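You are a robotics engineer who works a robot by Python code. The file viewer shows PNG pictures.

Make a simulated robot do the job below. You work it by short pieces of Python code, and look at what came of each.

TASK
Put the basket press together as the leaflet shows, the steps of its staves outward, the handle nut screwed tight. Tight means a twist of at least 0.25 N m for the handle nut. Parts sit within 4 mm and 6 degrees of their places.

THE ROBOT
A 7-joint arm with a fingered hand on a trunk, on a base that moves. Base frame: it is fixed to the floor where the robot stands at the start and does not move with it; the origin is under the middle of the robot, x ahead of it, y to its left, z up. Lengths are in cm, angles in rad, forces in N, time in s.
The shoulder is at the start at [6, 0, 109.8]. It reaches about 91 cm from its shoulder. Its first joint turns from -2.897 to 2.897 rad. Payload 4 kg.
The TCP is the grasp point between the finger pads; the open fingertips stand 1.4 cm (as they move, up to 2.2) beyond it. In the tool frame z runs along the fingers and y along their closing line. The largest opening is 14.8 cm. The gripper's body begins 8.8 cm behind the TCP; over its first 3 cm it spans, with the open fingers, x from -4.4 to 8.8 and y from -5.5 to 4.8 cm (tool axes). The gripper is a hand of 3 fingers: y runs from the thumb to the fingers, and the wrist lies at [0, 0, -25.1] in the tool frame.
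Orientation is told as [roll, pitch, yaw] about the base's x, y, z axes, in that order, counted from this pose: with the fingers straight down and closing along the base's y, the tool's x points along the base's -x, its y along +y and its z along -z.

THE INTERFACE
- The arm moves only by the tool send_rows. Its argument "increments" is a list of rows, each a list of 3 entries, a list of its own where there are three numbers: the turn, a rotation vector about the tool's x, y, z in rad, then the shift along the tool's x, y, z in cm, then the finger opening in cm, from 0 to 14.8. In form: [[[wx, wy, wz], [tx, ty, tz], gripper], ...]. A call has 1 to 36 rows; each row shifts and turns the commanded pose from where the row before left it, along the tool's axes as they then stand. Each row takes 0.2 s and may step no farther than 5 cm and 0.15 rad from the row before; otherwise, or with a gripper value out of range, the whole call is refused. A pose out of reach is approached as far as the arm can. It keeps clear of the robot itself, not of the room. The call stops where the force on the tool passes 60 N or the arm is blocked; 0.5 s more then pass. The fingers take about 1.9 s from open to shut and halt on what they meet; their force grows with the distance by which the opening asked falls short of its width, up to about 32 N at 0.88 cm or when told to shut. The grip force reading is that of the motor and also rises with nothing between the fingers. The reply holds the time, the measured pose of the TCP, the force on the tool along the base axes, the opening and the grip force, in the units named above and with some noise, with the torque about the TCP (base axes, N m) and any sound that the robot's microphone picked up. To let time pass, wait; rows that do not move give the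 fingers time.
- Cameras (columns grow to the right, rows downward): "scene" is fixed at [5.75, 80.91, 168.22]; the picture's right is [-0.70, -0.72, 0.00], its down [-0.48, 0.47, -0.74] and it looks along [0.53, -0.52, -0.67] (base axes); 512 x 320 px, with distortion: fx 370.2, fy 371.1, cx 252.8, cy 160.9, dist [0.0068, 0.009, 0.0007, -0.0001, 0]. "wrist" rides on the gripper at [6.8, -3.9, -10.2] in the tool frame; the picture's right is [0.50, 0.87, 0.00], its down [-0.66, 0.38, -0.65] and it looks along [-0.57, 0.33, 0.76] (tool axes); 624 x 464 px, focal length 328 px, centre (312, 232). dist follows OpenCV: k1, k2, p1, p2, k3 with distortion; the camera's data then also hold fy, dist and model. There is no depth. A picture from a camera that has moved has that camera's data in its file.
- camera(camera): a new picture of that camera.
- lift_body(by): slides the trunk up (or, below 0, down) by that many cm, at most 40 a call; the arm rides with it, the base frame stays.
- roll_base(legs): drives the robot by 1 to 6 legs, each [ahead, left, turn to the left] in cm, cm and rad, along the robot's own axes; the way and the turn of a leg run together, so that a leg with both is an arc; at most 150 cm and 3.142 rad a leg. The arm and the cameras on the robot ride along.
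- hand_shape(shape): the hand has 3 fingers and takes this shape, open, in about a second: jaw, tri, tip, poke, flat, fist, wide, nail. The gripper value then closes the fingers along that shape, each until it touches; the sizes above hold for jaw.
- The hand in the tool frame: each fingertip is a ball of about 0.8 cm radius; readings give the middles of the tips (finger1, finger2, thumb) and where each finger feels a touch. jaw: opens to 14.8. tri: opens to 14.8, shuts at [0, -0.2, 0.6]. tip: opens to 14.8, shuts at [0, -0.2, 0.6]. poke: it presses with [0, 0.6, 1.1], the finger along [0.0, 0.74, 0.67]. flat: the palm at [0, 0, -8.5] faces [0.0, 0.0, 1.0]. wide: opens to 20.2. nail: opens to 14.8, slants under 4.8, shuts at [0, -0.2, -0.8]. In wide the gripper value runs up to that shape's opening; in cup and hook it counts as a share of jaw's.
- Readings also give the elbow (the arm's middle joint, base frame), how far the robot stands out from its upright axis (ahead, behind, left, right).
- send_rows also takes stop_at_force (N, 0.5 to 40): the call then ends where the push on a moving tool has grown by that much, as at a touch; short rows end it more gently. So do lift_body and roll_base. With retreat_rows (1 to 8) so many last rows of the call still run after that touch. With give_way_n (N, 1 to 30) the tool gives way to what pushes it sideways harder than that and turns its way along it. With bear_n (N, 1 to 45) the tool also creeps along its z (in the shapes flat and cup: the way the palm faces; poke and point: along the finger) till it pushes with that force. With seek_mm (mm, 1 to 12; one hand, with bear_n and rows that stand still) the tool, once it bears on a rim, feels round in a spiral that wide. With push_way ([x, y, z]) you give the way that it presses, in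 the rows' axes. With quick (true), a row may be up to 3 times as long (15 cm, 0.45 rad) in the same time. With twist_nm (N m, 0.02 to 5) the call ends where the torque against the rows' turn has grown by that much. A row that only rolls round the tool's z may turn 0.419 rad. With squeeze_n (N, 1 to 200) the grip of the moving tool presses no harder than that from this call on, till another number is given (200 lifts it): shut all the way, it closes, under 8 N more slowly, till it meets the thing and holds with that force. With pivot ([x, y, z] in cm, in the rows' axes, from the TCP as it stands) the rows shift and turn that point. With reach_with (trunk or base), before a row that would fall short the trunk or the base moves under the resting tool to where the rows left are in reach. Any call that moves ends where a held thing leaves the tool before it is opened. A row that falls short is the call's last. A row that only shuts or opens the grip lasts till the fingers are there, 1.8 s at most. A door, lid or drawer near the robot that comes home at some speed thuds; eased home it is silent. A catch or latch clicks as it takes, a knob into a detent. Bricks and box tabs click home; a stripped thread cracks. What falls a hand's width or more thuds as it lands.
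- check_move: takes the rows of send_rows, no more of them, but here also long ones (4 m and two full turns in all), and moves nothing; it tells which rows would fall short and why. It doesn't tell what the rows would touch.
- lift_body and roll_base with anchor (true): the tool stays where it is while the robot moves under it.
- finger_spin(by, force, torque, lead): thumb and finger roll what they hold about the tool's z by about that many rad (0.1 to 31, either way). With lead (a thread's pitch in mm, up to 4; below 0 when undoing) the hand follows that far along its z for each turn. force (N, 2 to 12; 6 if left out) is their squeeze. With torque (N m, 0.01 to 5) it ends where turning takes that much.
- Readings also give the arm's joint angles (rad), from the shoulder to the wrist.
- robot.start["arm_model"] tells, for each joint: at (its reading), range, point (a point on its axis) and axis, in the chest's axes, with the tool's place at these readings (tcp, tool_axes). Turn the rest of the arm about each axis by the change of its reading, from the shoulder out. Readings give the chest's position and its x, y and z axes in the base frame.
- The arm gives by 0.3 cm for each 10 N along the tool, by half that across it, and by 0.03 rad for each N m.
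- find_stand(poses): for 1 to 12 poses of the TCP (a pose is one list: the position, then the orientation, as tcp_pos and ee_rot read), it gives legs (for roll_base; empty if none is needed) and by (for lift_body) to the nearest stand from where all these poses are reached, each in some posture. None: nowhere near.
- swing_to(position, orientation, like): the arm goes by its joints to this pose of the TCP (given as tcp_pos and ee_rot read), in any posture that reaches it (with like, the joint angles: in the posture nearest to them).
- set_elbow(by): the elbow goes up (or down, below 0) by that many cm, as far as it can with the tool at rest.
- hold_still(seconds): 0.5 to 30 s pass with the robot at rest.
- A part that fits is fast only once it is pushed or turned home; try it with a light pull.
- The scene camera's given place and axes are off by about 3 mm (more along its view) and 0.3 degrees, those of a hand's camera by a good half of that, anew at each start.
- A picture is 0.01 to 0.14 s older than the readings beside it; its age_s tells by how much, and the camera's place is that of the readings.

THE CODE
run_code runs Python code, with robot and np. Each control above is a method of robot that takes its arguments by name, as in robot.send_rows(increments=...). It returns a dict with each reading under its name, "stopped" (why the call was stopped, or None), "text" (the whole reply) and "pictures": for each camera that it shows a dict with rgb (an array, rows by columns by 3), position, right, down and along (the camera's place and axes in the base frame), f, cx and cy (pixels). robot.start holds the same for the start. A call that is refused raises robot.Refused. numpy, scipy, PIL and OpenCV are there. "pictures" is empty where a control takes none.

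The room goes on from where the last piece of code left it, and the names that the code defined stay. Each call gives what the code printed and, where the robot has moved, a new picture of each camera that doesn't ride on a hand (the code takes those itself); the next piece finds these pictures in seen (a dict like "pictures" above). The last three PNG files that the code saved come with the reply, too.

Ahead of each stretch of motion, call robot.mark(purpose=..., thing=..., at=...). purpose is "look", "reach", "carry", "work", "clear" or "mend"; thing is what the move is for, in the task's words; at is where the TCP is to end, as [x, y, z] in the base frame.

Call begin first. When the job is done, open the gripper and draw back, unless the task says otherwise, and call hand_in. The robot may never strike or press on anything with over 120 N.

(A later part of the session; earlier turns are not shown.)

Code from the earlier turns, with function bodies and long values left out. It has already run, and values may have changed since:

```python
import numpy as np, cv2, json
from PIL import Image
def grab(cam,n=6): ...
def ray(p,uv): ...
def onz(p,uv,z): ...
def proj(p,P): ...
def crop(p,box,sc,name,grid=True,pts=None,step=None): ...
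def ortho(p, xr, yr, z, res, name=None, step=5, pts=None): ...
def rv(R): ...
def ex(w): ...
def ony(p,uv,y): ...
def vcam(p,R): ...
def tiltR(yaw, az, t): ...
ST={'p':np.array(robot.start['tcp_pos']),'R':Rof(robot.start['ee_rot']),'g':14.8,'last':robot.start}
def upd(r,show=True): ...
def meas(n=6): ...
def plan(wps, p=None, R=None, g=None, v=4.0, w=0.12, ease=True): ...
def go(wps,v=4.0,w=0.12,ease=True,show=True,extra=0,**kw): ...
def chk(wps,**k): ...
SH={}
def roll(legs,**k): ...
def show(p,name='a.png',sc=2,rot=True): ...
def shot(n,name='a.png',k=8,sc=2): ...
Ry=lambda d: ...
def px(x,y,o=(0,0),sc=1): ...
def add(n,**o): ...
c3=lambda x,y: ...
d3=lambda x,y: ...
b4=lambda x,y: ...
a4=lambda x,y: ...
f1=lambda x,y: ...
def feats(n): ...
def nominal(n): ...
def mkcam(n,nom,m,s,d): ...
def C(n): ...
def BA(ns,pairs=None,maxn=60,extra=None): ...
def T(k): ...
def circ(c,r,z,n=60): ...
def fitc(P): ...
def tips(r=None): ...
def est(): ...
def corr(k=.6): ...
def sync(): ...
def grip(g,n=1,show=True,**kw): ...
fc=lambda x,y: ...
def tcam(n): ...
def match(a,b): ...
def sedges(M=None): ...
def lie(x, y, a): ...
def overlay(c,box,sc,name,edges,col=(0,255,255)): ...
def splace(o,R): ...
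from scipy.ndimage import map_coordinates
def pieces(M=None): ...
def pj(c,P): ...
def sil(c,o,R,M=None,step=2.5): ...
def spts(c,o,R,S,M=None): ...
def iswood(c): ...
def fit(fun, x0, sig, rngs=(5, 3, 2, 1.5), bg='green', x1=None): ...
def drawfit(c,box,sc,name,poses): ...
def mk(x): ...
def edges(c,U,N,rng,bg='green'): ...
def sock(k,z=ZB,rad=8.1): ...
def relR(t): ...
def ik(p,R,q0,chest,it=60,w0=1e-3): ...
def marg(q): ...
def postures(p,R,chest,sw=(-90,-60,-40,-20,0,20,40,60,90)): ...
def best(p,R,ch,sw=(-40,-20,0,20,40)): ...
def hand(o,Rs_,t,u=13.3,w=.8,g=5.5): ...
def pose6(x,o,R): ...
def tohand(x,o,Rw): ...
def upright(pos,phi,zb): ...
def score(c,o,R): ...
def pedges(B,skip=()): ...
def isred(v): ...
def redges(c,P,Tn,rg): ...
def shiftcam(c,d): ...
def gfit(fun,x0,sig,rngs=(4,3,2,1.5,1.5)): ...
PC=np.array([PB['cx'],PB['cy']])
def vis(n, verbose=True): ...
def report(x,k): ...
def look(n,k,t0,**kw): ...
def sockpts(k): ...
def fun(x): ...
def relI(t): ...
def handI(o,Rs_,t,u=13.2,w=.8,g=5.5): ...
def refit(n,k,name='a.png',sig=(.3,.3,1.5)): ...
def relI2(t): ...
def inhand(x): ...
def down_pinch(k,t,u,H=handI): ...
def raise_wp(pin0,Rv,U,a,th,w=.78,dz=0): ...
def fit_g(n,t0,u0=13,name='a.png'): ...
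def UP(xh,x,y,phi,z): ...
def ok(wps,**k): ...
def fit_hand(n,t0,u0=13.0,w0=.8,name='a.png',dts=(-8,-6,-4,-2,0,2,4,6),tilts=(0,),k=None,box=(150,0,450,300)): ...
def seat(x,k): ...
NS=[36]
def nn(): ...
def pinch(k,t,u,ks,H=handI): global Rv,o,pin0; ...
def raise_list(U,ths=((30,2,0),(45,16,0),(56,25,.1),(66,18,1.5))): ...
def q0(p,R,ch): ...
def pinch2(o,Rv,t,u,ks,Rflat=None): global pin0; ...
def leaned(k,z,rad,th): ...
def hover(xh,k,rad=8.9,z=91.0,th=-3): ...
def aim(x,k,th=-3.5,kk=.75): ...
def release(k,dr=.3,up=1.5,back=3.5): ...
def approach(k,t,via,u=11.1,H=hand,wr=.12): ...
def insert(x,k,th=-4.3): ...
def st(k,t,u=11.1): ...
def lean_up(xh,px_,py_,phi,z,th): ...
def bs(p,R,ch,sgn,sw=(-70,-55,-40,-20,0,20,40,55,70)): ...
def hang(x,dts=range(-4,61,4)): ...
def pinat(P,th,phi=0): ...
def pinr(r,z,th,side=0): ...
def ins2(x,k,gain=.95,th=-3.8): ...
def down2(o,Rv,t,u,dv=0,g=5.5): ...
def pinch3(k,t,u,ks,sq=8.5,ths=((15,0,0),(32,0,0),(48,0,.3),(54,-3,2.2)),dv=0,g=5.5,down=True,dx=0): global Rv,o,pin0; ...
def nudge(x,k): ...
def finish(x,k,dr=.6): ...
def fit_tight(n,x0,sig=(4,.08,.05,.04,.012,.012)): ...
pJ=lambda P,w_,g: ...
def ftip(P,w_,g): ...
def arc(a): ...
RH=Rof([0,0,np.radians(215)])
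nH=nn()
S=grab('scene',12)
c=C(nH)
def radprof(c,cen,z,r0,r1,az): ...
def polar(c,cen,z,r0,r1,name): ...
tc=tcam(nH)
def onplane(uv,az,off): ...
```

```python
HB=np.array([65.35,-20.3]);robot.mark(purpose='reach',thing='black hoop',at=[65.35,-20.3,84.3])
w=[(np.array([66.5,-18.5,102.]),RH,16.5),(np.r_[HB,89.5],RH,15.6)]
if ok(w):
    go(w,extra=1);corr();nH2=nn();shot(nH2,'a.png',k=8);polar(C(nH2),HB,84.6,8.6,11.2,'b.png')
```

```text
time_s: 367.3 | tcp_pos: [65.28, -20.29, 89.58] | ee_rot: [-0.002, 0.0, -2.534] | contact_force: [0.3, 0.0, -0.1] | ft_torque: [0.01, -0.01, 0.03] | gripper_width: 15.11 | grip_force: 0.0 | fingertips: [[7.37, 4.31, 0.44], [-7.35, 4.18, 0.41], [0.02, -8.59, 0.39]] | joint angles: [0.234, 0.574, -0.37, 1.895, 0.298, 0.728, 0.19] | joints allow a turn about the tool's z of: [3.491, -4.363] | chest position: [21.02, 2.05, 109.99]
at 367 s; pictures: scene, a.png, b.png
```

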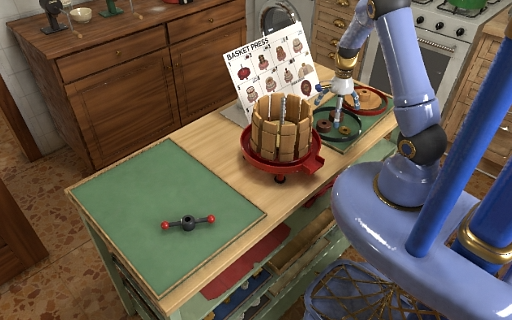

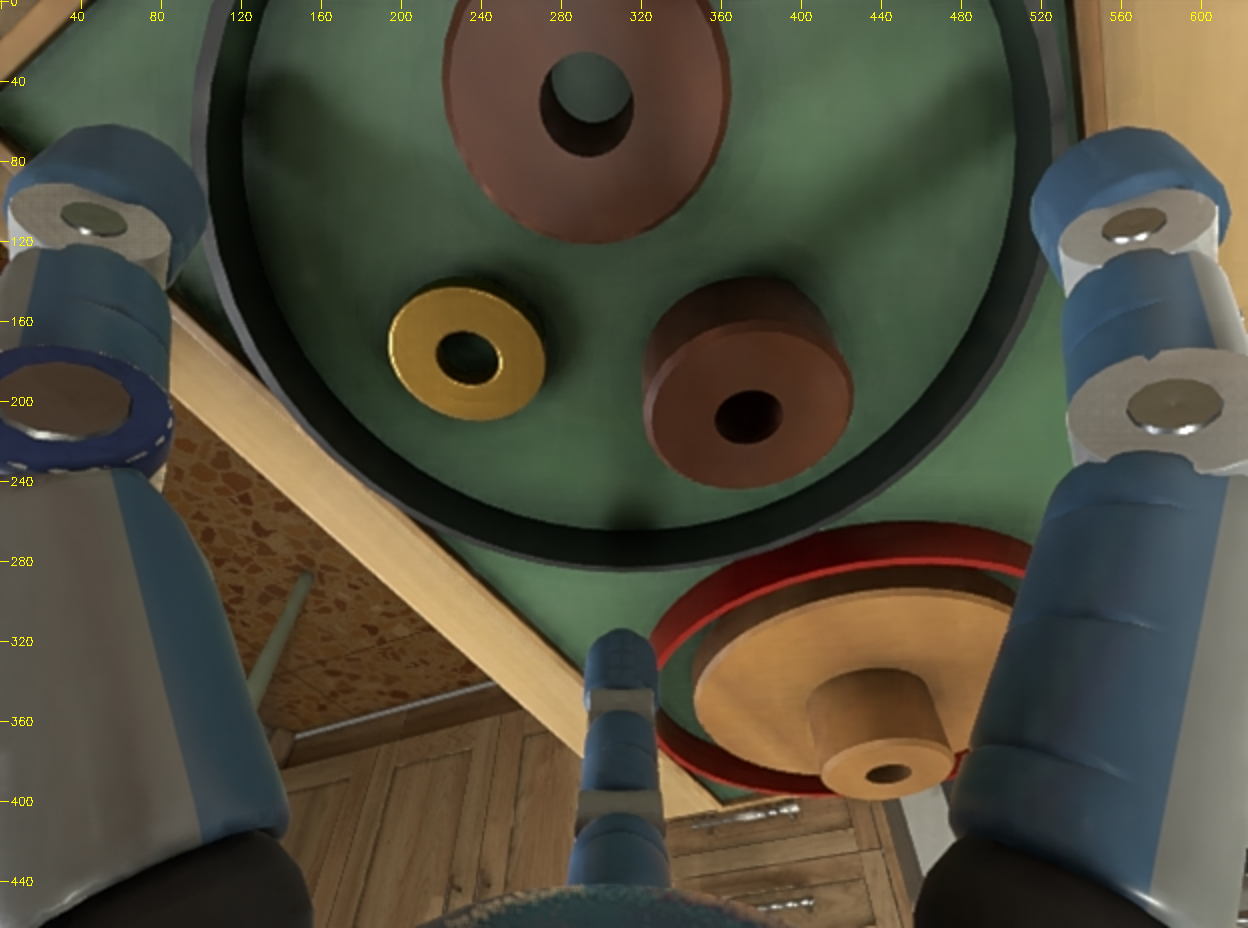

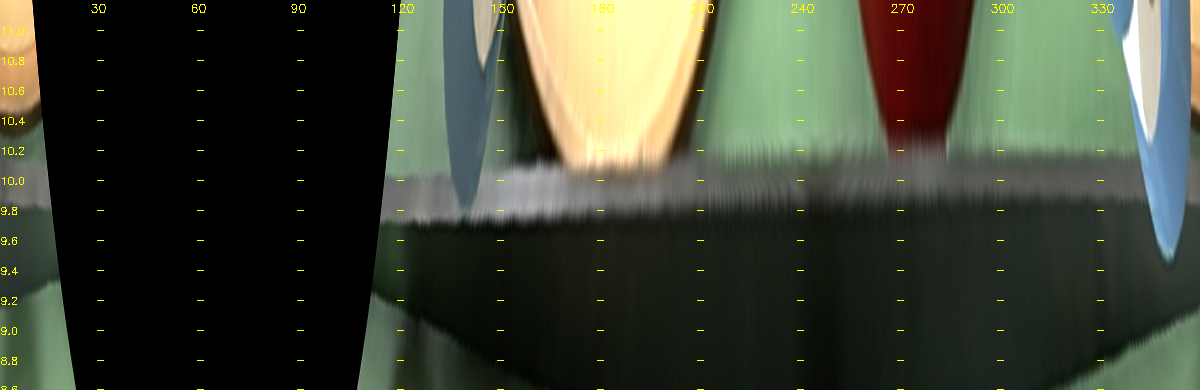

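```python
HB=np.array([65.39,-20.36])
go([(np.r_[HB,85.6],RH,15.6)],v=2,ease=False,show=False)
r=go([(np.r_[HB,84.3],RH,15.6)],v=.5,stop_at_force=3,ease=False);print(tips())
r=grip(17.3,3,squeeze_n=20);print(tips());n=nn();shot(n,'a.png',k=4)
```

```text
time_s: 369.2 | tcp_pos: [65.35, -20.47, 84.27] | ee_rot: [-0.001, -0.003, -2.527] | contact_force: [0.5, 0.6, 0.3] | ft_torque: [-0.05, -0.02, 0.01] | gripper_width: 15.1 | grip_force: 0.1 | fingertips: [[7.37, 4.31, 0.44], [-7.39, 4.25, 0.47], [0.02, -8.59, 0.39]] | joint angles: [0.279, 0.688, -0.316, 1.895, 0.347, 0.614, 0.141] | joints allow a turn about the tool's z of: [3.491, -4.363] | chest position: [21.01, 2.04, 109.99]
[[ 73.86 -19.74  83.8 ]
 [ 61.76 -28.2   83.82]
 [ 60.41 -13.44  83.89]]
time_s: 370.9 | tcp_pos: [65.36, -20.46, 84.26] | ee_rot: [-0.003, -0.003, -2.527] | contact_force: [0.4, 1.0, -0.7] | mean force: [0.14, 0.28, -0.44] | ft_torque: [0.1, 0.05, 0.02] | gripper_width: 17.01 | grip_force: 0.1 | fingertips: [[7.86, 4.64, -0.06], [-7.83, 4.53, 0.02], [-0.01, -9.19, 0.05]] | touch: [[8.72, 4.49, -0.25], [-8.5, 5.1, 0.03], [0.43, -9.89, -0.23]] | joint angles: [0.281, 0.688, -0.314, 1.894, 0.347, 0.618, 0.14] | joints allow a turn about the tool's z of: [3.491, -4.363] | chest position: [21.02, 2.04, 109.99]
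[[ 74.46 -19.72  84.28]
 [ 61.57 -28.68  84.25]
 [ 60.05 -12.96  84.24]]
at 371 s; pictures: scene, a.png
```

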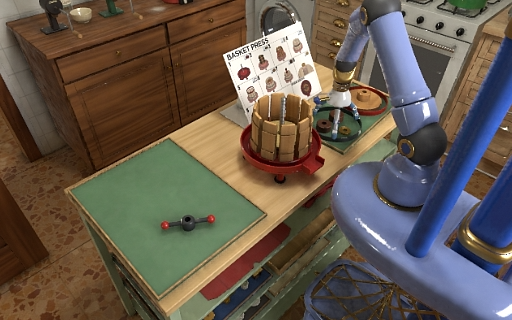

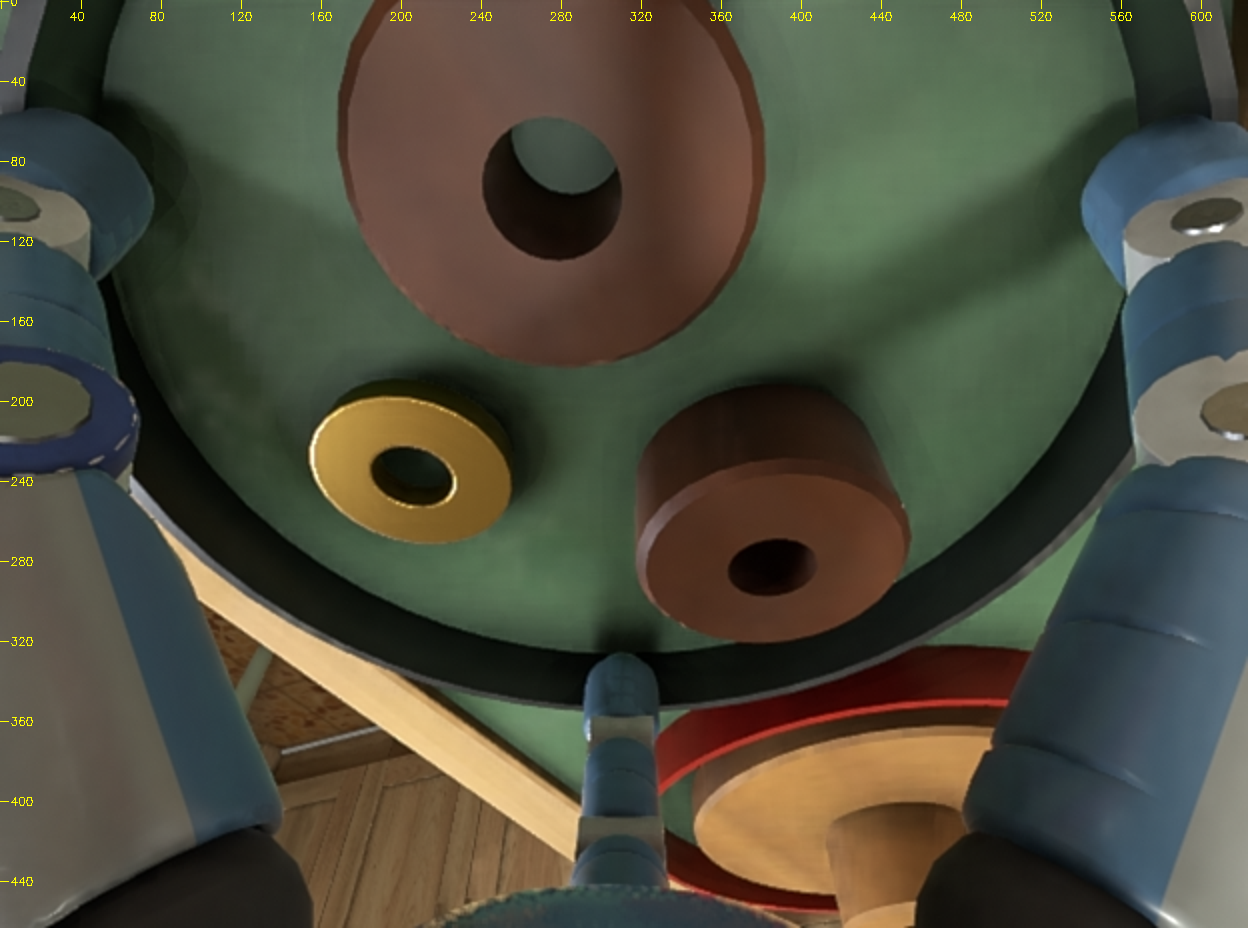

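```python
robot.mark(purpose='carry',thing='black hoop',at=[PC[0],PC[1],103.4])
p=ST['p'].copy();r=grip(17.9,2)
r=go([(p+[0,0,1.2],None,None)],v=.6,ease=False,extra=3);print(tips());n=nn();shot(n,'a.png',k=4)
def ringfit(c,x0,rad,rngs=(5,3,2,1.5),sig=(.4,.4,.4,.04,.04),az=None):
    # x: centre xyz of top face, tilts; edges: top outer, top inner, bottom inner
    a=np.radians(np.arange(0,360,2.) if az is None else az);e=np.c_[np.cos(a),np.sin(a),0*a];tn=np.c_[-np.sin(a),np.cos(a),0*a]
    def f(x):
        R=ex([x[3],x[4],0]);return [(c,x[:3]+(e*r_+[0,0,dz])@R.T,tn@R.T) for r_,dz in rad]
    return gfit(f,x0,sig,rngs),f
```

```text
time_s: 372.2 | tcp_pos: [65.36, -20.47, 84.28] | ee_rot: [-0.001, -0.003, -2.527] | contact_force: [0.1, 0.0, 1.3] | mean force: [-0.08, 0.07, -1.15] | ft_torque: [-0.02, 0.24, -0.03] | gripper_width: 17.38 | grip_force: 0.0 | fingertips: [[7.84, 4.74, -0.08], [-7.86, 4.62, 0.08], [-0.01, -9.04, -0.15]] | touch: [[8.69, 4.61, -0.34], [-8.43, 5.26, 0.66], [0.5, -9.95, -0.27]] | joint angles: [0.279, 0.688, -0.316, 1.894, 0.347, 0.616, 0.141] | joints allow a turn about the tool's z of: [3.491, -4.363] | chest position: [21.02, 2.04, 110.0]
time_s: 373.9 | tcp_pos: [65.35, -20.42, 85.44] | ee_rot: [-0.001, -0.003, -2.527] | contact_force: [0.2, 0.2, -2.4] | mean force: [-0.02, -0.13, -1.54] | ft_torque: [0.02, 0.03, 0.01] | gripper_width: 16.32 | grip_force: 0.0 | fingertips: [[7.74, 4.26, 0.38], [-7.83, 4.37, 0.36], [0.01, -9.36, -0.23]] | touch: [[8.69, 4.45, 0.82], [-8.29, 5.11, 0.83], [0.54, -10.12, -0.37]] | joint angles: [0.269, 0.661, -0.328, 1.899, 0.337, 0.637, 0.15] | joints allow a turn about the tool's z of: [3.491, -4.363] | chest position: [21.02, 2.04, 109.99]
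[[ 74.13 -19.44  85.03]
 [ 61.47 -28.51  85.1 ]
 [ 59.96 -12.77  85.68]]
at 374 s; pictures: scene, a.png
```

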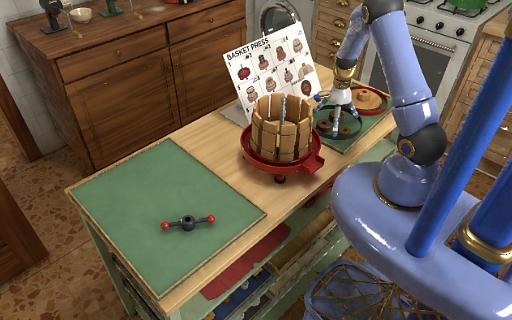

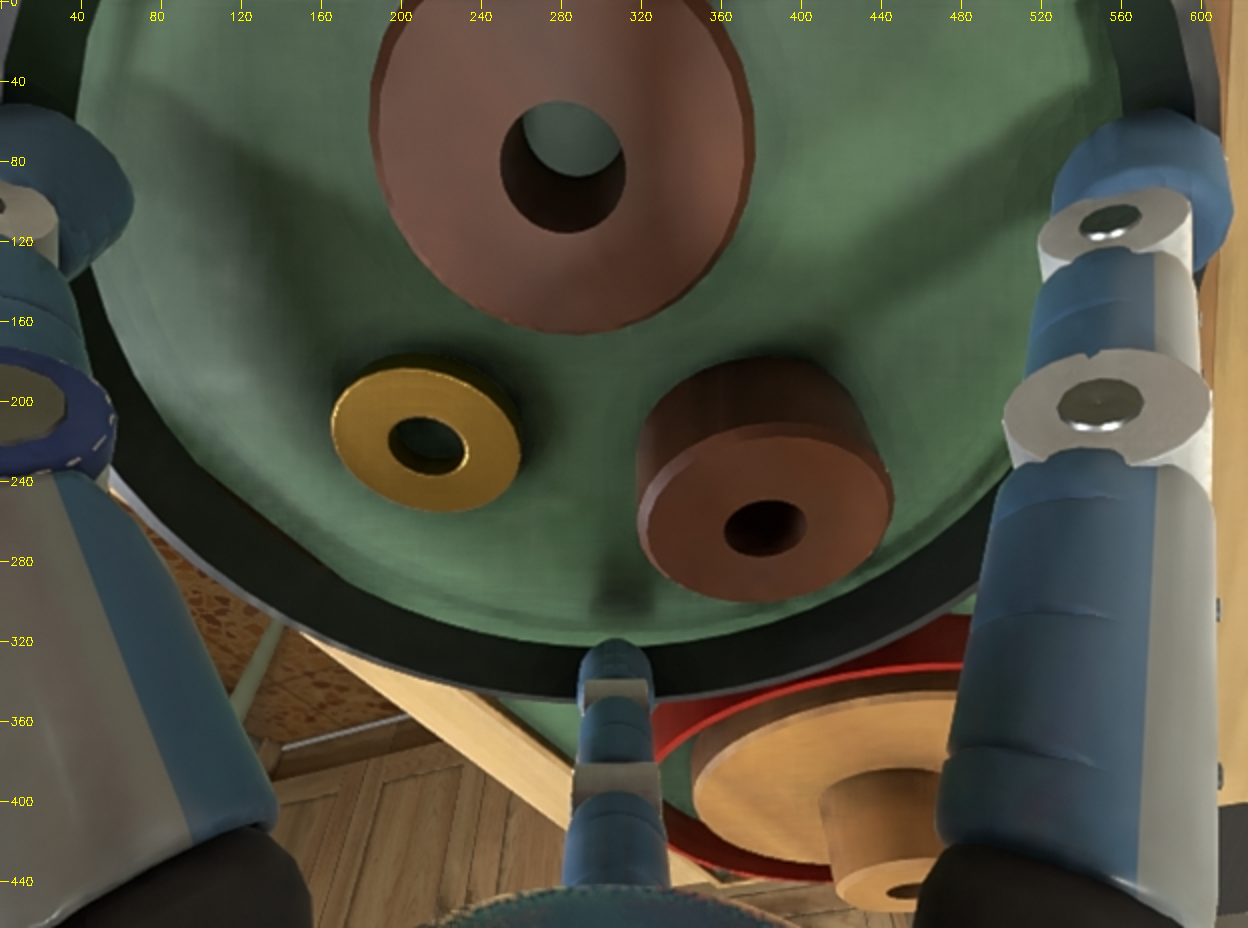

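```python
def gedges(c,P,Tn,rg,feat,thr):
    ok0=((P-c['position'])@c['along']>3);U=pj(c,P);d=pj(c,P+.05*Tn)-U;N=np.c_[d[:,1],-d[:,0]];N/=np.linalg.norm(N,axis=1)[:,None]+1e-9
    s=np.arange(-rg-1,rg+1.01,.25);Q=U[:,None]+N[:,None]*s[None,:,None]
    V=map_coordinates(feat,[Q[...,1],Q[...,0]],order=1,cval=np.nan);bad=np.isnan(V).any(1);V=np.nan_to_num(V)
    G=(V[:,:-8]-V[:,8:])*np.sign(thr);ss=s[4:-4];G=np.clip(G,0,None)*np.exp(-.5*(ss/(1.5*rg))**2);j=G.argmax(1);g=G.max(1)
    w=np.clip(G-.6*g[:,None],0,None)*(abs(ss[None]-ss[j][:,None])<1.6);dd=(w*ss).sum(1)/(w.sum(1)+1e-9)
    return U+N*dd[:,None],N,ok0&(g>abs(thr))&~bad
def gfit2(fun,x0,sig,rngs=(8,5,3,2,1.5)):
    x=np.array(x0,float);x0=x.copy();sig=np.array(sig,float)
    for rg in rngs:
        D=[gedges(c,P,Tn,rg,ft,th) for c,P,Tn,ft,th in fun(x)]
        def res(z): return np.concatenate([((pj(q[0],q[1])-U)*N).sum(1)[ok_] for q,(U,N,ok_) in zip(fun(z),D)])
        for it in range(3):
            r=res(x);J=np.stack([(res(x+np.eye(len(x))[k]*sig[k]*1e-2)-r)/(sig[k]*1e-2) for k in range(len(x))],1);w=1/(1+(r/(.25*rg+.2))**2)/2**2
            H=(J.T*w)@J+np.diag(1/sig**2);x=x-np.linalg.solve(H,(J.T*w)@r+(x-x0)/sig**2)
    r=res(x);return x,np.sqrt(np.diag(np.linalg.inv(H))),[int(d[2].sum()) for d in D],np.median(abs(r))
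def nofinger(c):
    im=c['rgb'].astype(float);m=(im[...,2]>im[...,0]+14)&(im[...,2]>im[...,1]+4)
    return cv2.dilate(cv2.morphologyEx(m.astype(np.uint8),cv2.MORPH_OPEN,np.ones((3,3))),np.ones((7,7)))>0
def ringpts(x,r_,dz,step=2.):
    a=np.radians(np.arange(0,360,step));e=np.c_[np.cos(a),np.sin(a),0*a];tn=np.c_[-np.sin(a),np.cos(a),0*a];R=ex([x[3],x[4],0])
    return x[:3]+(e*r_+[0,0,dz])@R.T,tn@R.T
def blackfit(n,x0,sig=(.3,.3,.4,.03,.03),name='a.png',h=1.65):
    c=C(n);L=c['rgb'].astype(float).mean(2);L[nofinger(c)]=np.nan;Lg=np.log(L+10)
    f=lambda x:[(c,*ringpts(x,9.8,-h),Lg,-.25*SG),(c,*ringpts(x,9.8,0),Lg,.25*SG)]
    x,sd,k,m=gfit2(f,x0,sig);print(x.round(3),sd.round(3),k,round(m,2))
    if name: crop(c,(0,0,624,464),2,name,step=40,pts=np.r_[pj(c,ringpts(x,9.8,-h,4)[0]),pj(c,ringpts(x,9.8,0,4)[0])])
    return x
for SG in (1,-1):
    xr=blackfit(nH2,[65.39,-20.36,84.62,0,0],name=None)
```

```text
[ 65.38  -20.394  84.548   0.001   0.001] [0.039 0.055 0.023 0.007 0.006] [128, 118] 0.32
[ 65.396 -20.257  85.122   0.014  -0.016] [0.092 0.198 0.066 0.02  0.014] [18, 25] 0.41
at 374 s; pictures: none, as the robot has not moved
```

```python
SG=1;n='W%d'%NS[0]
xr=blackfit(n,[65.2,-20.2,85.8,0,0]);p,R=nominal(n);print(p,(xr[:3]-p).round(2))
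for t_ in tips(): print('tip below top',((t_-xr[:3])@ex([xr[3],xr[4],0])).round(2))
```

```text
[ 65.225 -20.223  85.595   0.012   0.019] [0.04  0.06  0.026 0.007 0.005] [82, 77] 0.57
[ 65.33519964 -20.39756036  85.42118268] [-0.11  0.17  0.17]
tip below top [ 8.91  0.78 -0.41]
tip below top [-3.75 -8.29 -0.46]
tip below top [-5.26  7.45 -0.11]
at 374 s; pictures: a.png
```

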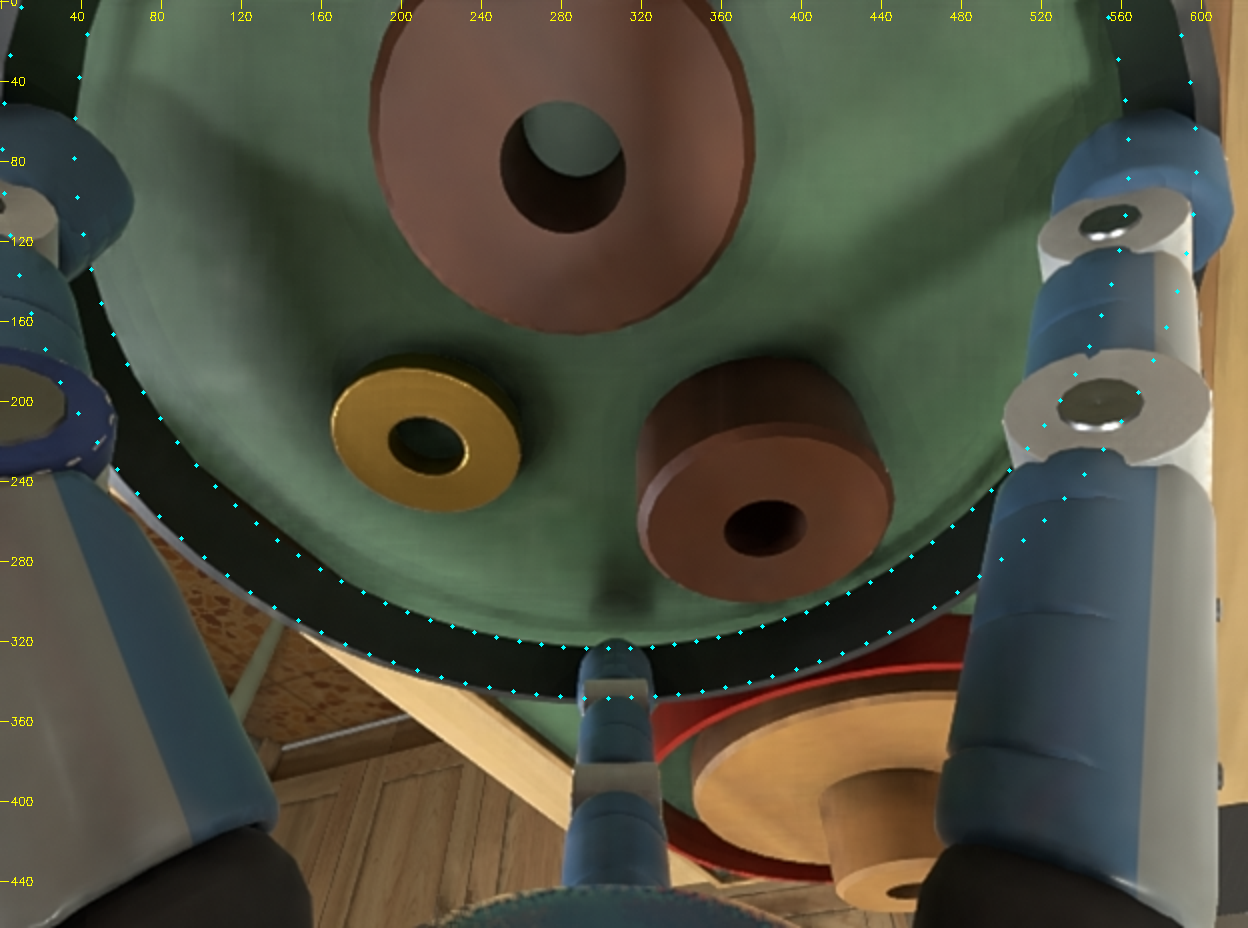

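```python
def inh(n,xr):
    p,R=nominal(n);return xr[:3]-p
d0=inh(n,xr);go([(ST['p']+[0,0,4.5],None,None)],v=1.6,extra=1);n=nn();shot(n,None,k=4);p,R=nominal(n)
xr=blackfit(n,np.r_[p+d0,xr[3:]]);print(d0.round(2),inh(n,xr).round(2))
for t_ in tips(): print('tip below top',((t_-xr[:3])@ex([xr[3],xr[4],0])).round(2))
```

```text
time_s: 377.8 | tcp_pos: [65.28, -20.46, 89.98] | ee_rot: [-0.001, -0.003, -2.527] | contact_force: [0.0, 0.4, -2.5] | ft_torque: [0.01, 0.02, -0.01] | gripper_width: 16.23 | grip_force: 0.1 | fingertips: [[7.85, 4.67, 0.24], [-7.72, 4.43, 0.43], [-0.01, -9.28, -0.18]] | touch: [[8.46, 4.93, 0.64], [-8.2, 5.21, 0.77], [0.47, -9.96, -0.42]] | joint angles: [0.237, 0.567, -0.368, 1.888, 0.29, 0.74, 0.188] | joints allow a turn about the tool's z of: [3.491, -4.363] | chest position: [21.02, 2.05, 109.99]
[ 65.243 -20.314  90.123   0.005   0.001] [0.04  0.057 0.028 0.006 0.005] [88, 77] 0.57
[-0.11  0.17  0.17] [-0.05  0.12  0.21]
tip below top [ 9.15  0.56 -0.41]
tip below top [-3.71 -8.22 -0.51]
tip below top [-5.32  7.43  0.  ]
at 378 s; pictures: scene, a.png
```

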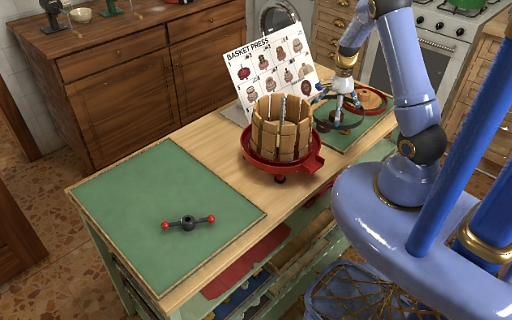

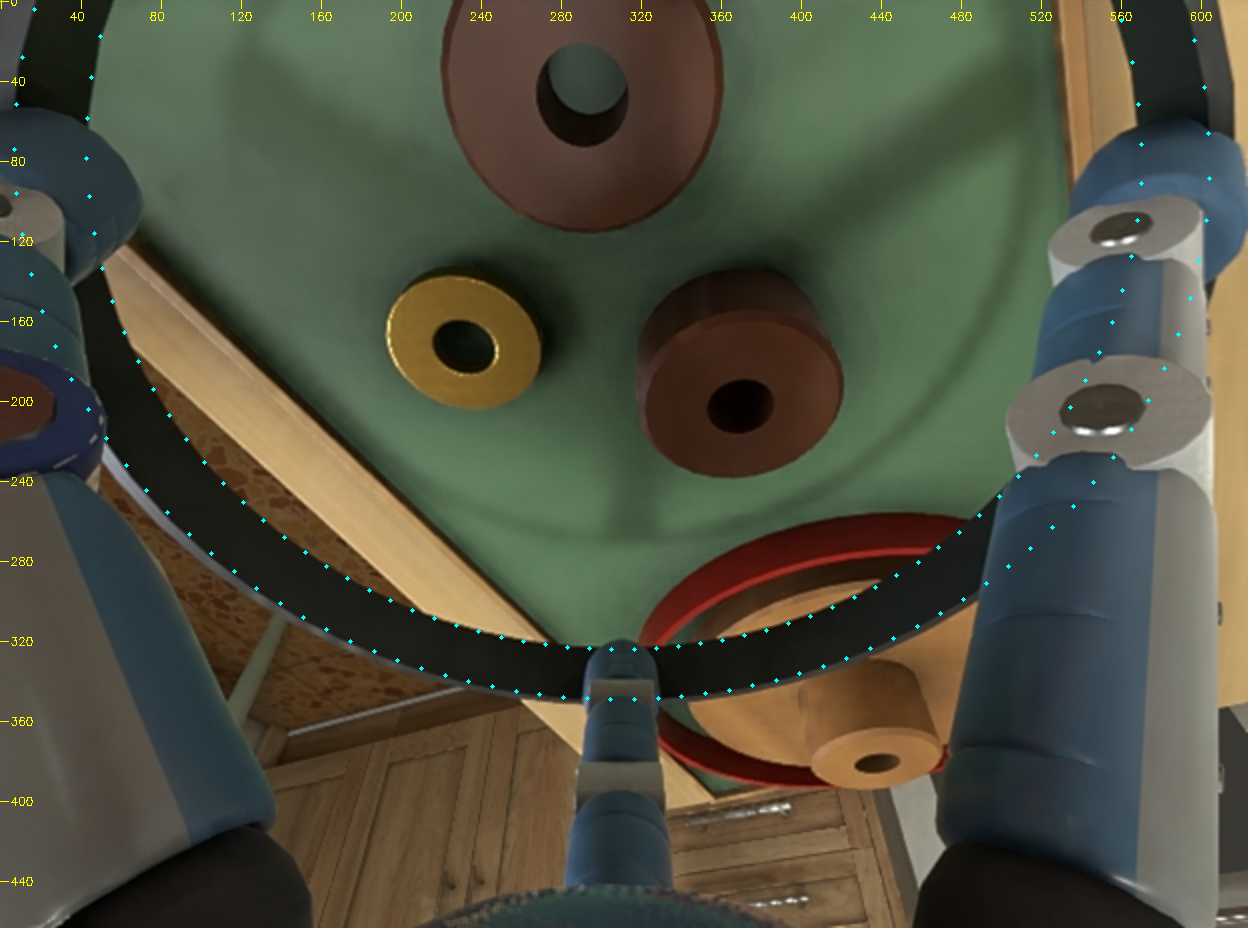

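```python
d1=inh(n,xr);t1=xr[3:].copy();n=nn();shot(n,None,k=2);p,R=nominal(n)
xr=blackfit(n,np.r_[p+d1,xr[3:]],name=None);d2=inh(n,xr);print(d1.round(2),d2.round(2))
if abs(d2[2]-d1[2])<.08:
    tg=np.r_[PC-d2[:2],104.6]
    w=[(np.array([65.5,-19,100.]),RH,None),(np.array([66.2,-13,107.5]),RH,None),(np.array([67.3,0,109.3]),RH,None),(tg+[0,-.3,3],RH,None),(tg,RH,None)]
    r=go(w,v=3.6);n=nn();shot(n,None,k=3);p,R=nominal(n)
    xr=blackfit(n,np.r_[p+d2,xr[3:]]);print(inh(n,xr).round(2))
```

```text
[ 65.241 -20.281  90.117   0.008  -0.004] [0.039 0.058 0.026 0.006 0.005] [88, 76] 0.54
[-0.05  0.12  0.21] [-0.06  0.16  0.2 ]
time_s: 383.4 | tcp_pos: [68.13, 7.23, 104.67] | ee_rot: [0.004, -0.002, -2.528] | contact_force: [0.3, 0.2, -1.9] | ft_torque: [0.0, 0.01, 0.0] | gripper_width: 16.2 | grip_force: 0.0 | fingertips: [[7.9, 4.59, 0.24], [-7.69, 4.44, 0.52], [-0.01, -9.28, -0.18]] | touch: [[8.59, 4.87, 0.59], [-8.12, 5.11, 0.75], [0.58, -9.99, -0.27]] | joint angles: [-0.314, 0.229, -0.215, 1.848, 0.052, 1.07, 1.035] | joints allow a turn about the tool's z of: [2.094, -4.189] | chest position: [21.01, 2.05, 109.99]
[ 68.053   7.427 104.75    0.002  -0.003] [0.04  0.067 0.026 0.007 0.005] [90, 63] 0.56
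[-0.01  0.2   0.15]
at 384 s; pictures: scene, a.png
```

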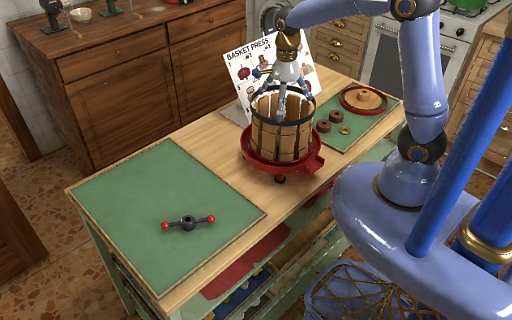

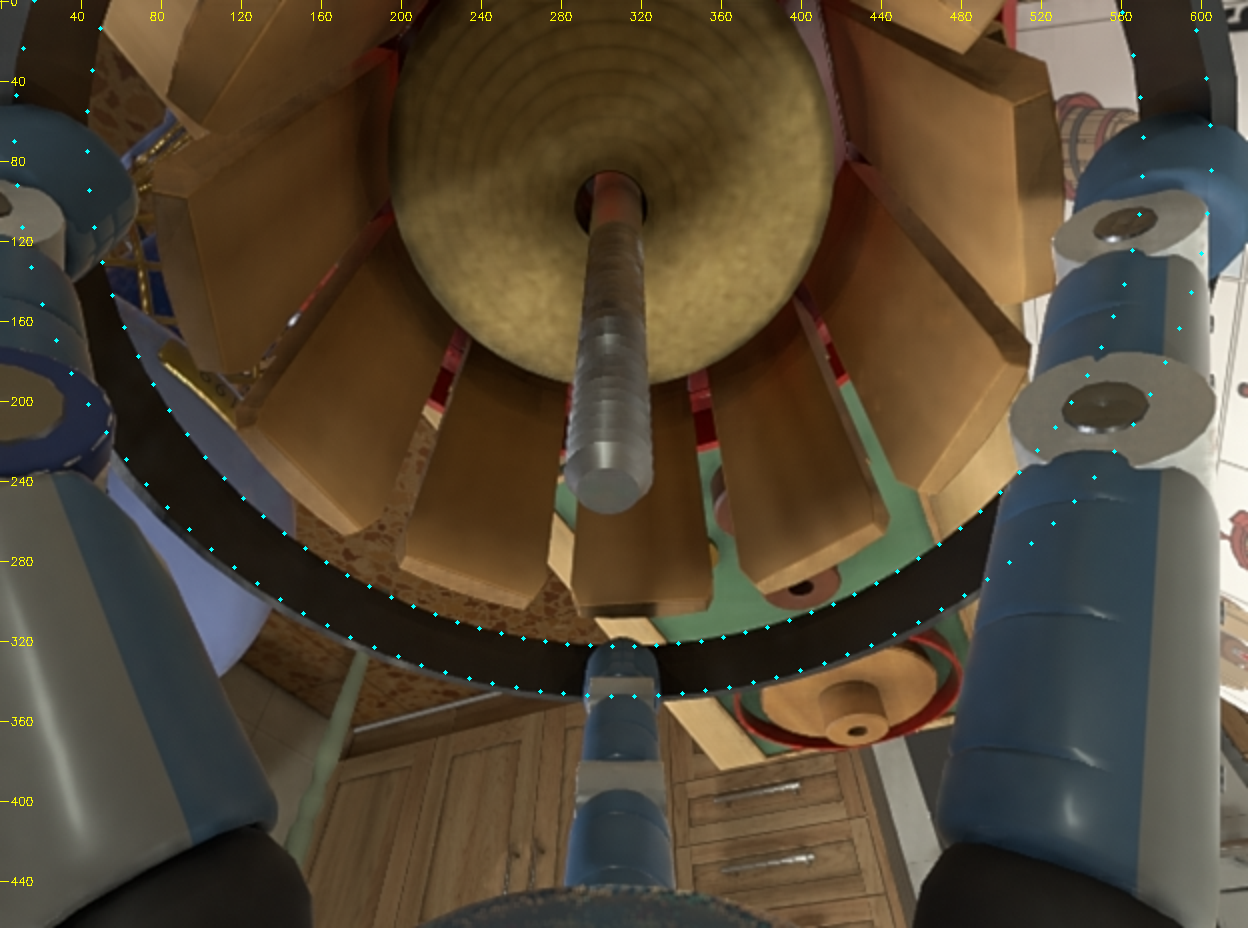

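```python
c=C(n);print('spindle top',onz(c,(303.6,244.5),106.2).round(2),'spindle at mats',onz(c,(305,101),93).round(2),'hoop',xr.round(2))
ortho(c,(56,80),(-4.5,19.5),102.4,45,'a.png',step=2,pts=np.r_[circ(PC,9.24,0,120),circ(PC,8.06,0,60)]);
```

```text
spindle top [ 67.85   7.25 106.2 ] spindle at mats [67.85  7.68 93.  ] hoop [ 68.05   7.43 104.75   0.    -0.  ]
at 384 s; pictures: a.png
```

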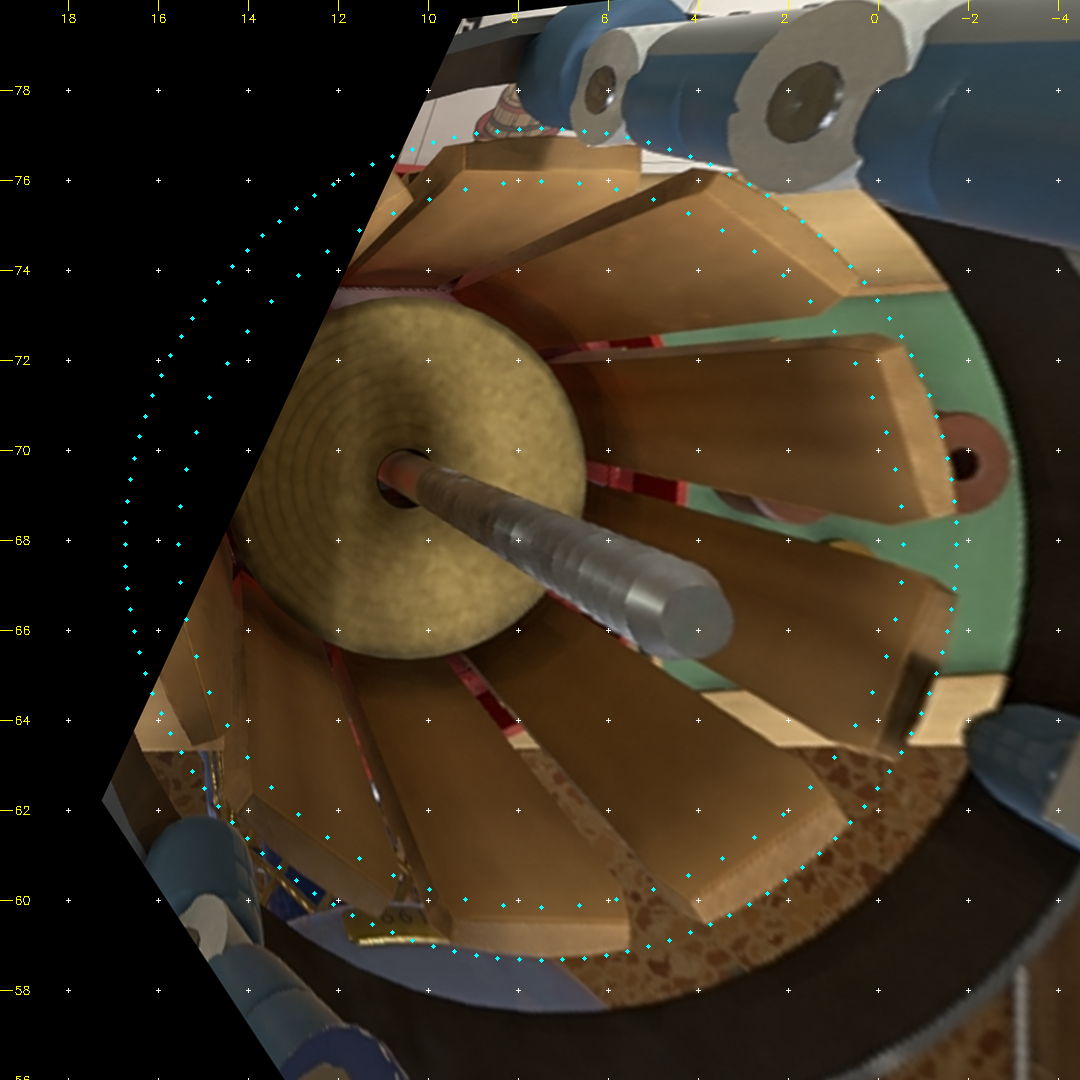

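```python
p=ST['p'].copy();d=np.array([-.15,.02,0])
r=go([(p+d+[0,0,-.4],None,None),(p+d+[0,0,-1.1],None,None)],v=.35,stop_at_force=2.5,ease=False)
r=grip(15.2,2);print(r['text'])
n=nn();shot(n,'a.png',k=3);S=grab('scene',8);crop(S,(230,70,340,190),8,'b.png')
```

```text
time_s: 387.4 | tcp_pos: [67.74, 7.39, 103.48] | ee_rot: [0.005, -0.006, -2.527] | contact_force: [0.5, 0.1, 2.0] | ft_torque: [-0.21, 0.04, 0.02] | gripper_width: 15.9 | grip_force: 0.0 | fingertips: [[7.9, 4.59, 0.24], [-7.69, 4.44, 0.52], [0.0, -9.33, -0.18]] | touch: [[8.51, 4.89, 0.67], [-8.12, 5.09, 0.92], [0.4, -10.18, -0.31]] | joint angles: [-0.319, 0.237, -0.213, 1.873, 0.049, 1.038, 1.044] | joints allow a turn about the tool's z of: [2.094, -4.189] | chest position: [21.01, 2.05, 109.99] | stopped in row 4: the force on the tool changed by as much as was asked; the commanded pose now lies on the row's line, as far along as the tool got
STOPPED stopped in row 4: the force on the tool changed by as much as was asked; the commanded pose now lies on the row's line, as far along as the tool got
time_s: 388.8 | tcp_pos: [67.93, 7.1, 103.97] | ee_rot: [0.013, 0.003, -2.529] | contact_force: [2.6, -1.8, 10.8] | mean force: [0.41, -0.94, 3.96] | ft_torque: [-0.36, -0.2, -0.05] | gripper_width: 14.32 | grip_force: 0.0 | fingertips: [[6.3, 3.5, 0.9], [-6.24, 3.47, 0.87], [-0.03, -7.71, 0.58]] | touch: [[6.65, 3.52, 1.51], [-6.41, 3.49, 1.51], -] | joint angles: [-0.319, 0.23, -0.215, 1.869, 0.044, 1.038, 1.045] | joints allow a turn about the tool's z of: [2.094, -4.189] | chest position: [21.0, 1.99, 110.02]
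time_s: 388.8
tcp_pos: [67.93, 7.1, 103.97]
ee_rot: [0.013, 0.003, -2.529]
contact_force: [2.6, -1.8, 10.8]
mean force: [0.41, -0.94, 3.96]
ft_torque: [-0.36, -0.2, -0.05]
gripper_width: 14.32
grip_force: 0.0
shape: wide
fingertips: [[6.3, 3.5, 0.9], [-6.24, 3.47, 0.87], [-0.03, -7.71, 0.58]]
touch: [[6.65, 3.52, 1.51], [-6.41, 3.49, 1.51], -]
joint angles: [-0.319, 0.23, -0.215, 1.869, 0.044, 1.038, 1.045]
elbow: [37.64, 4.93, 141.79]
joints allow a turn about the tool's z of: [2.094, -4.189]
trunk travel left (down, up): [-53.6, 5.4]
robot x, y, heading: [21.12, 2.2, -0.0]
stands out: [55.1, 30.5, 32.6, 30.2]
chest position: [21.0, 1.99, 110.02]
chest axes: [[1.0, -0.0005, 0.0001], [0.0005, 1.0, 0.0004], [-0.0001, -0.0004, 1.0]]
at 390 s; pictures: scene, a.png, b.png
```

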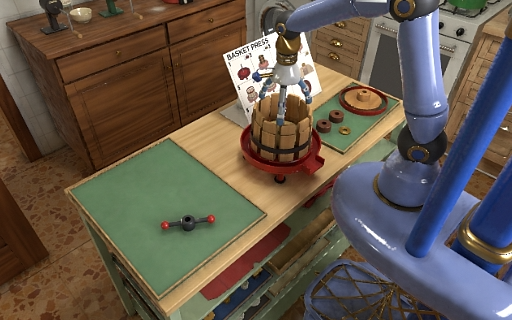

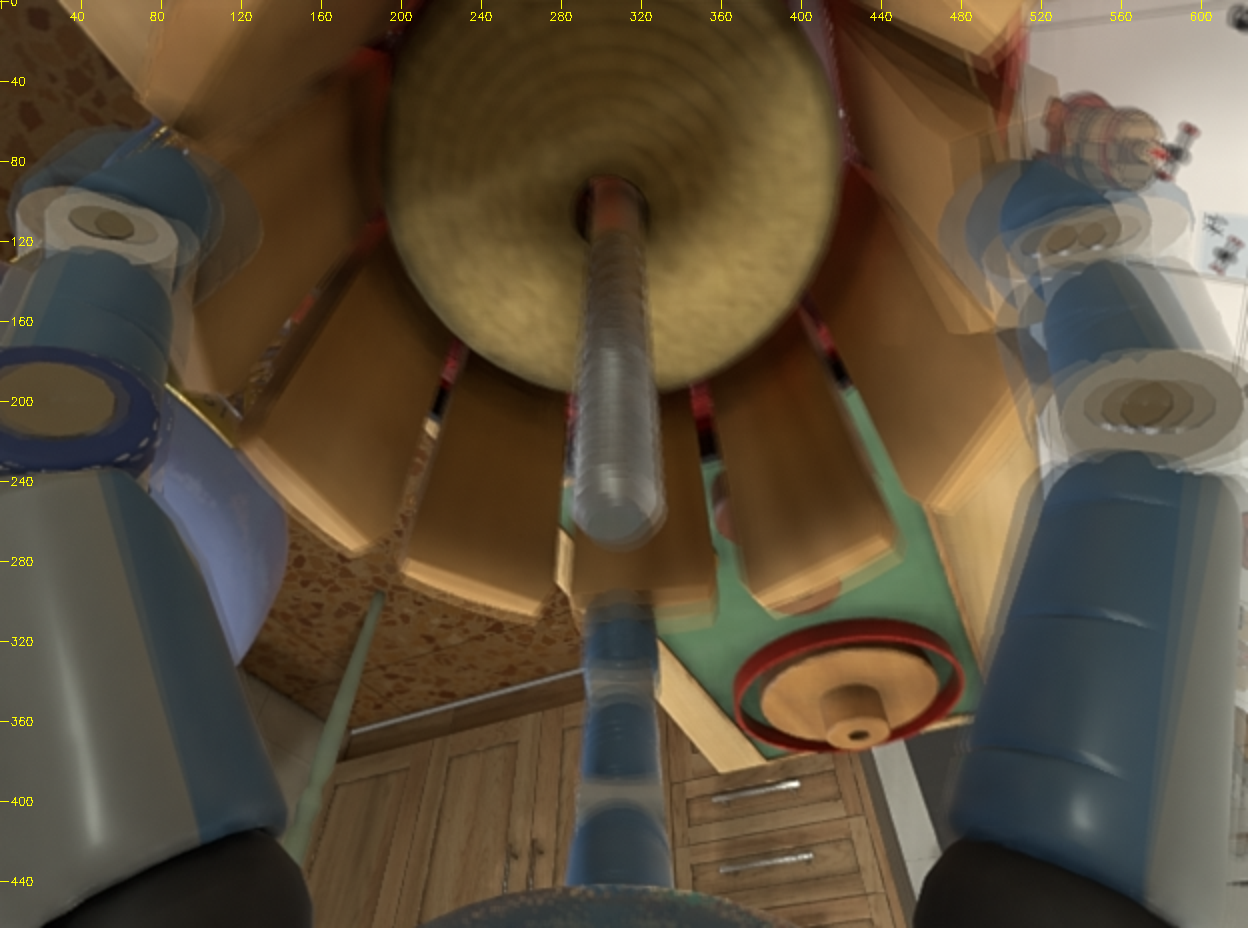

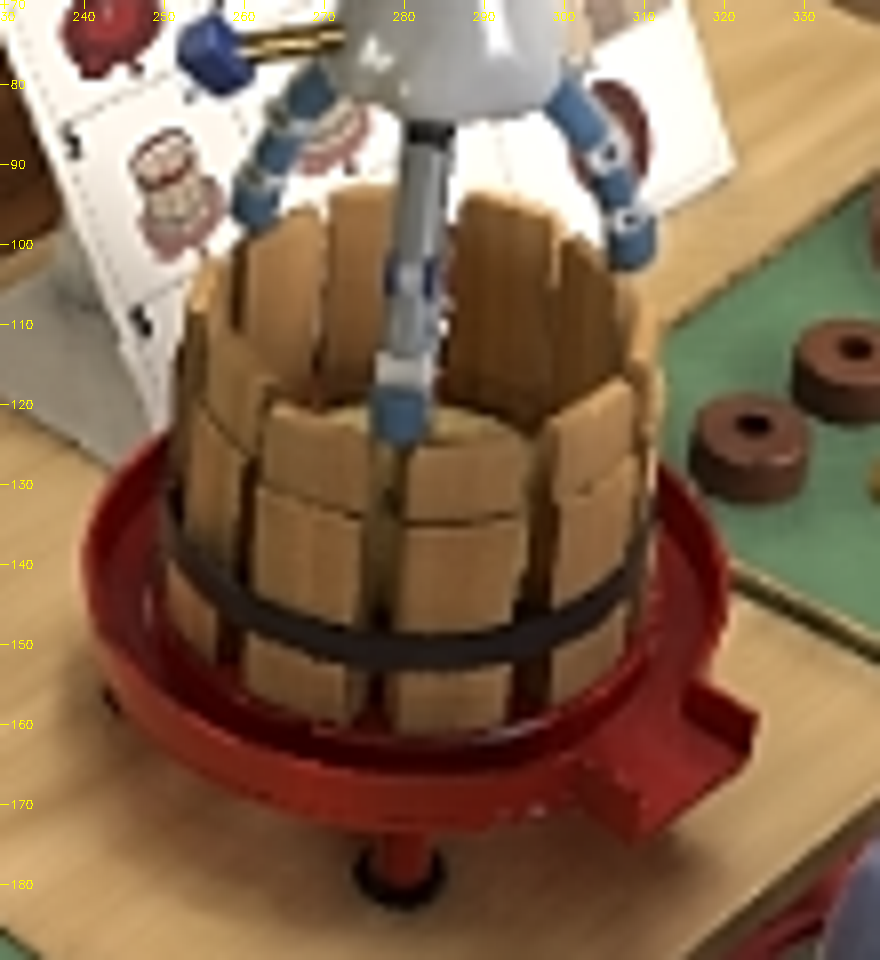

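```python
robot.mark(purpose='clear',thing='black hoop',at=[67.9,6,110])
sync();p=ST['p'].copy()
r=go([(p+[0,0,2],None,None),(np.array([67.9,6,110.]),RH,15.2)],v=2.5);corr();nP=nn();shot(nP,'a.png',k=6)
ortho(C(nP),(56,80),(-4.5,19.5),102.4,45,'b.png',step=2,pts=np.r_[circ(PC,9.24,0,120),circ(PC,8.06,0,60)])
S=grab('scene',8);crop(S,(230,70,340,190),8,'c.png')
```

```text
time_s: 391.2 | tcp_pos: [67.8, 6.13, 109.73] | ee_rot: [-0.007, 0.003, -2.536] | contact_force: [-0.5, 0.1, 0.8] | ft_torque: [-0.01, -0.01, -0.03] | gripper_width: 14.86 | grip_force: 0.0 | fingertips: [[7.25, 4.1, 0.53], [-7.18, 4.13, 0.49], [0.05, -8.42, 0.6]] | joint angles: [-0.295, 0.175, -0.225, 1.756, 0.049, 1.218, 1.019] | joints allow a turn about the tool's z of: [2.094, -4.014] | chest position: [21.02, 2.06, 109.99]
at 391 s; pictures: scene, a.png, b.png, c.png
```

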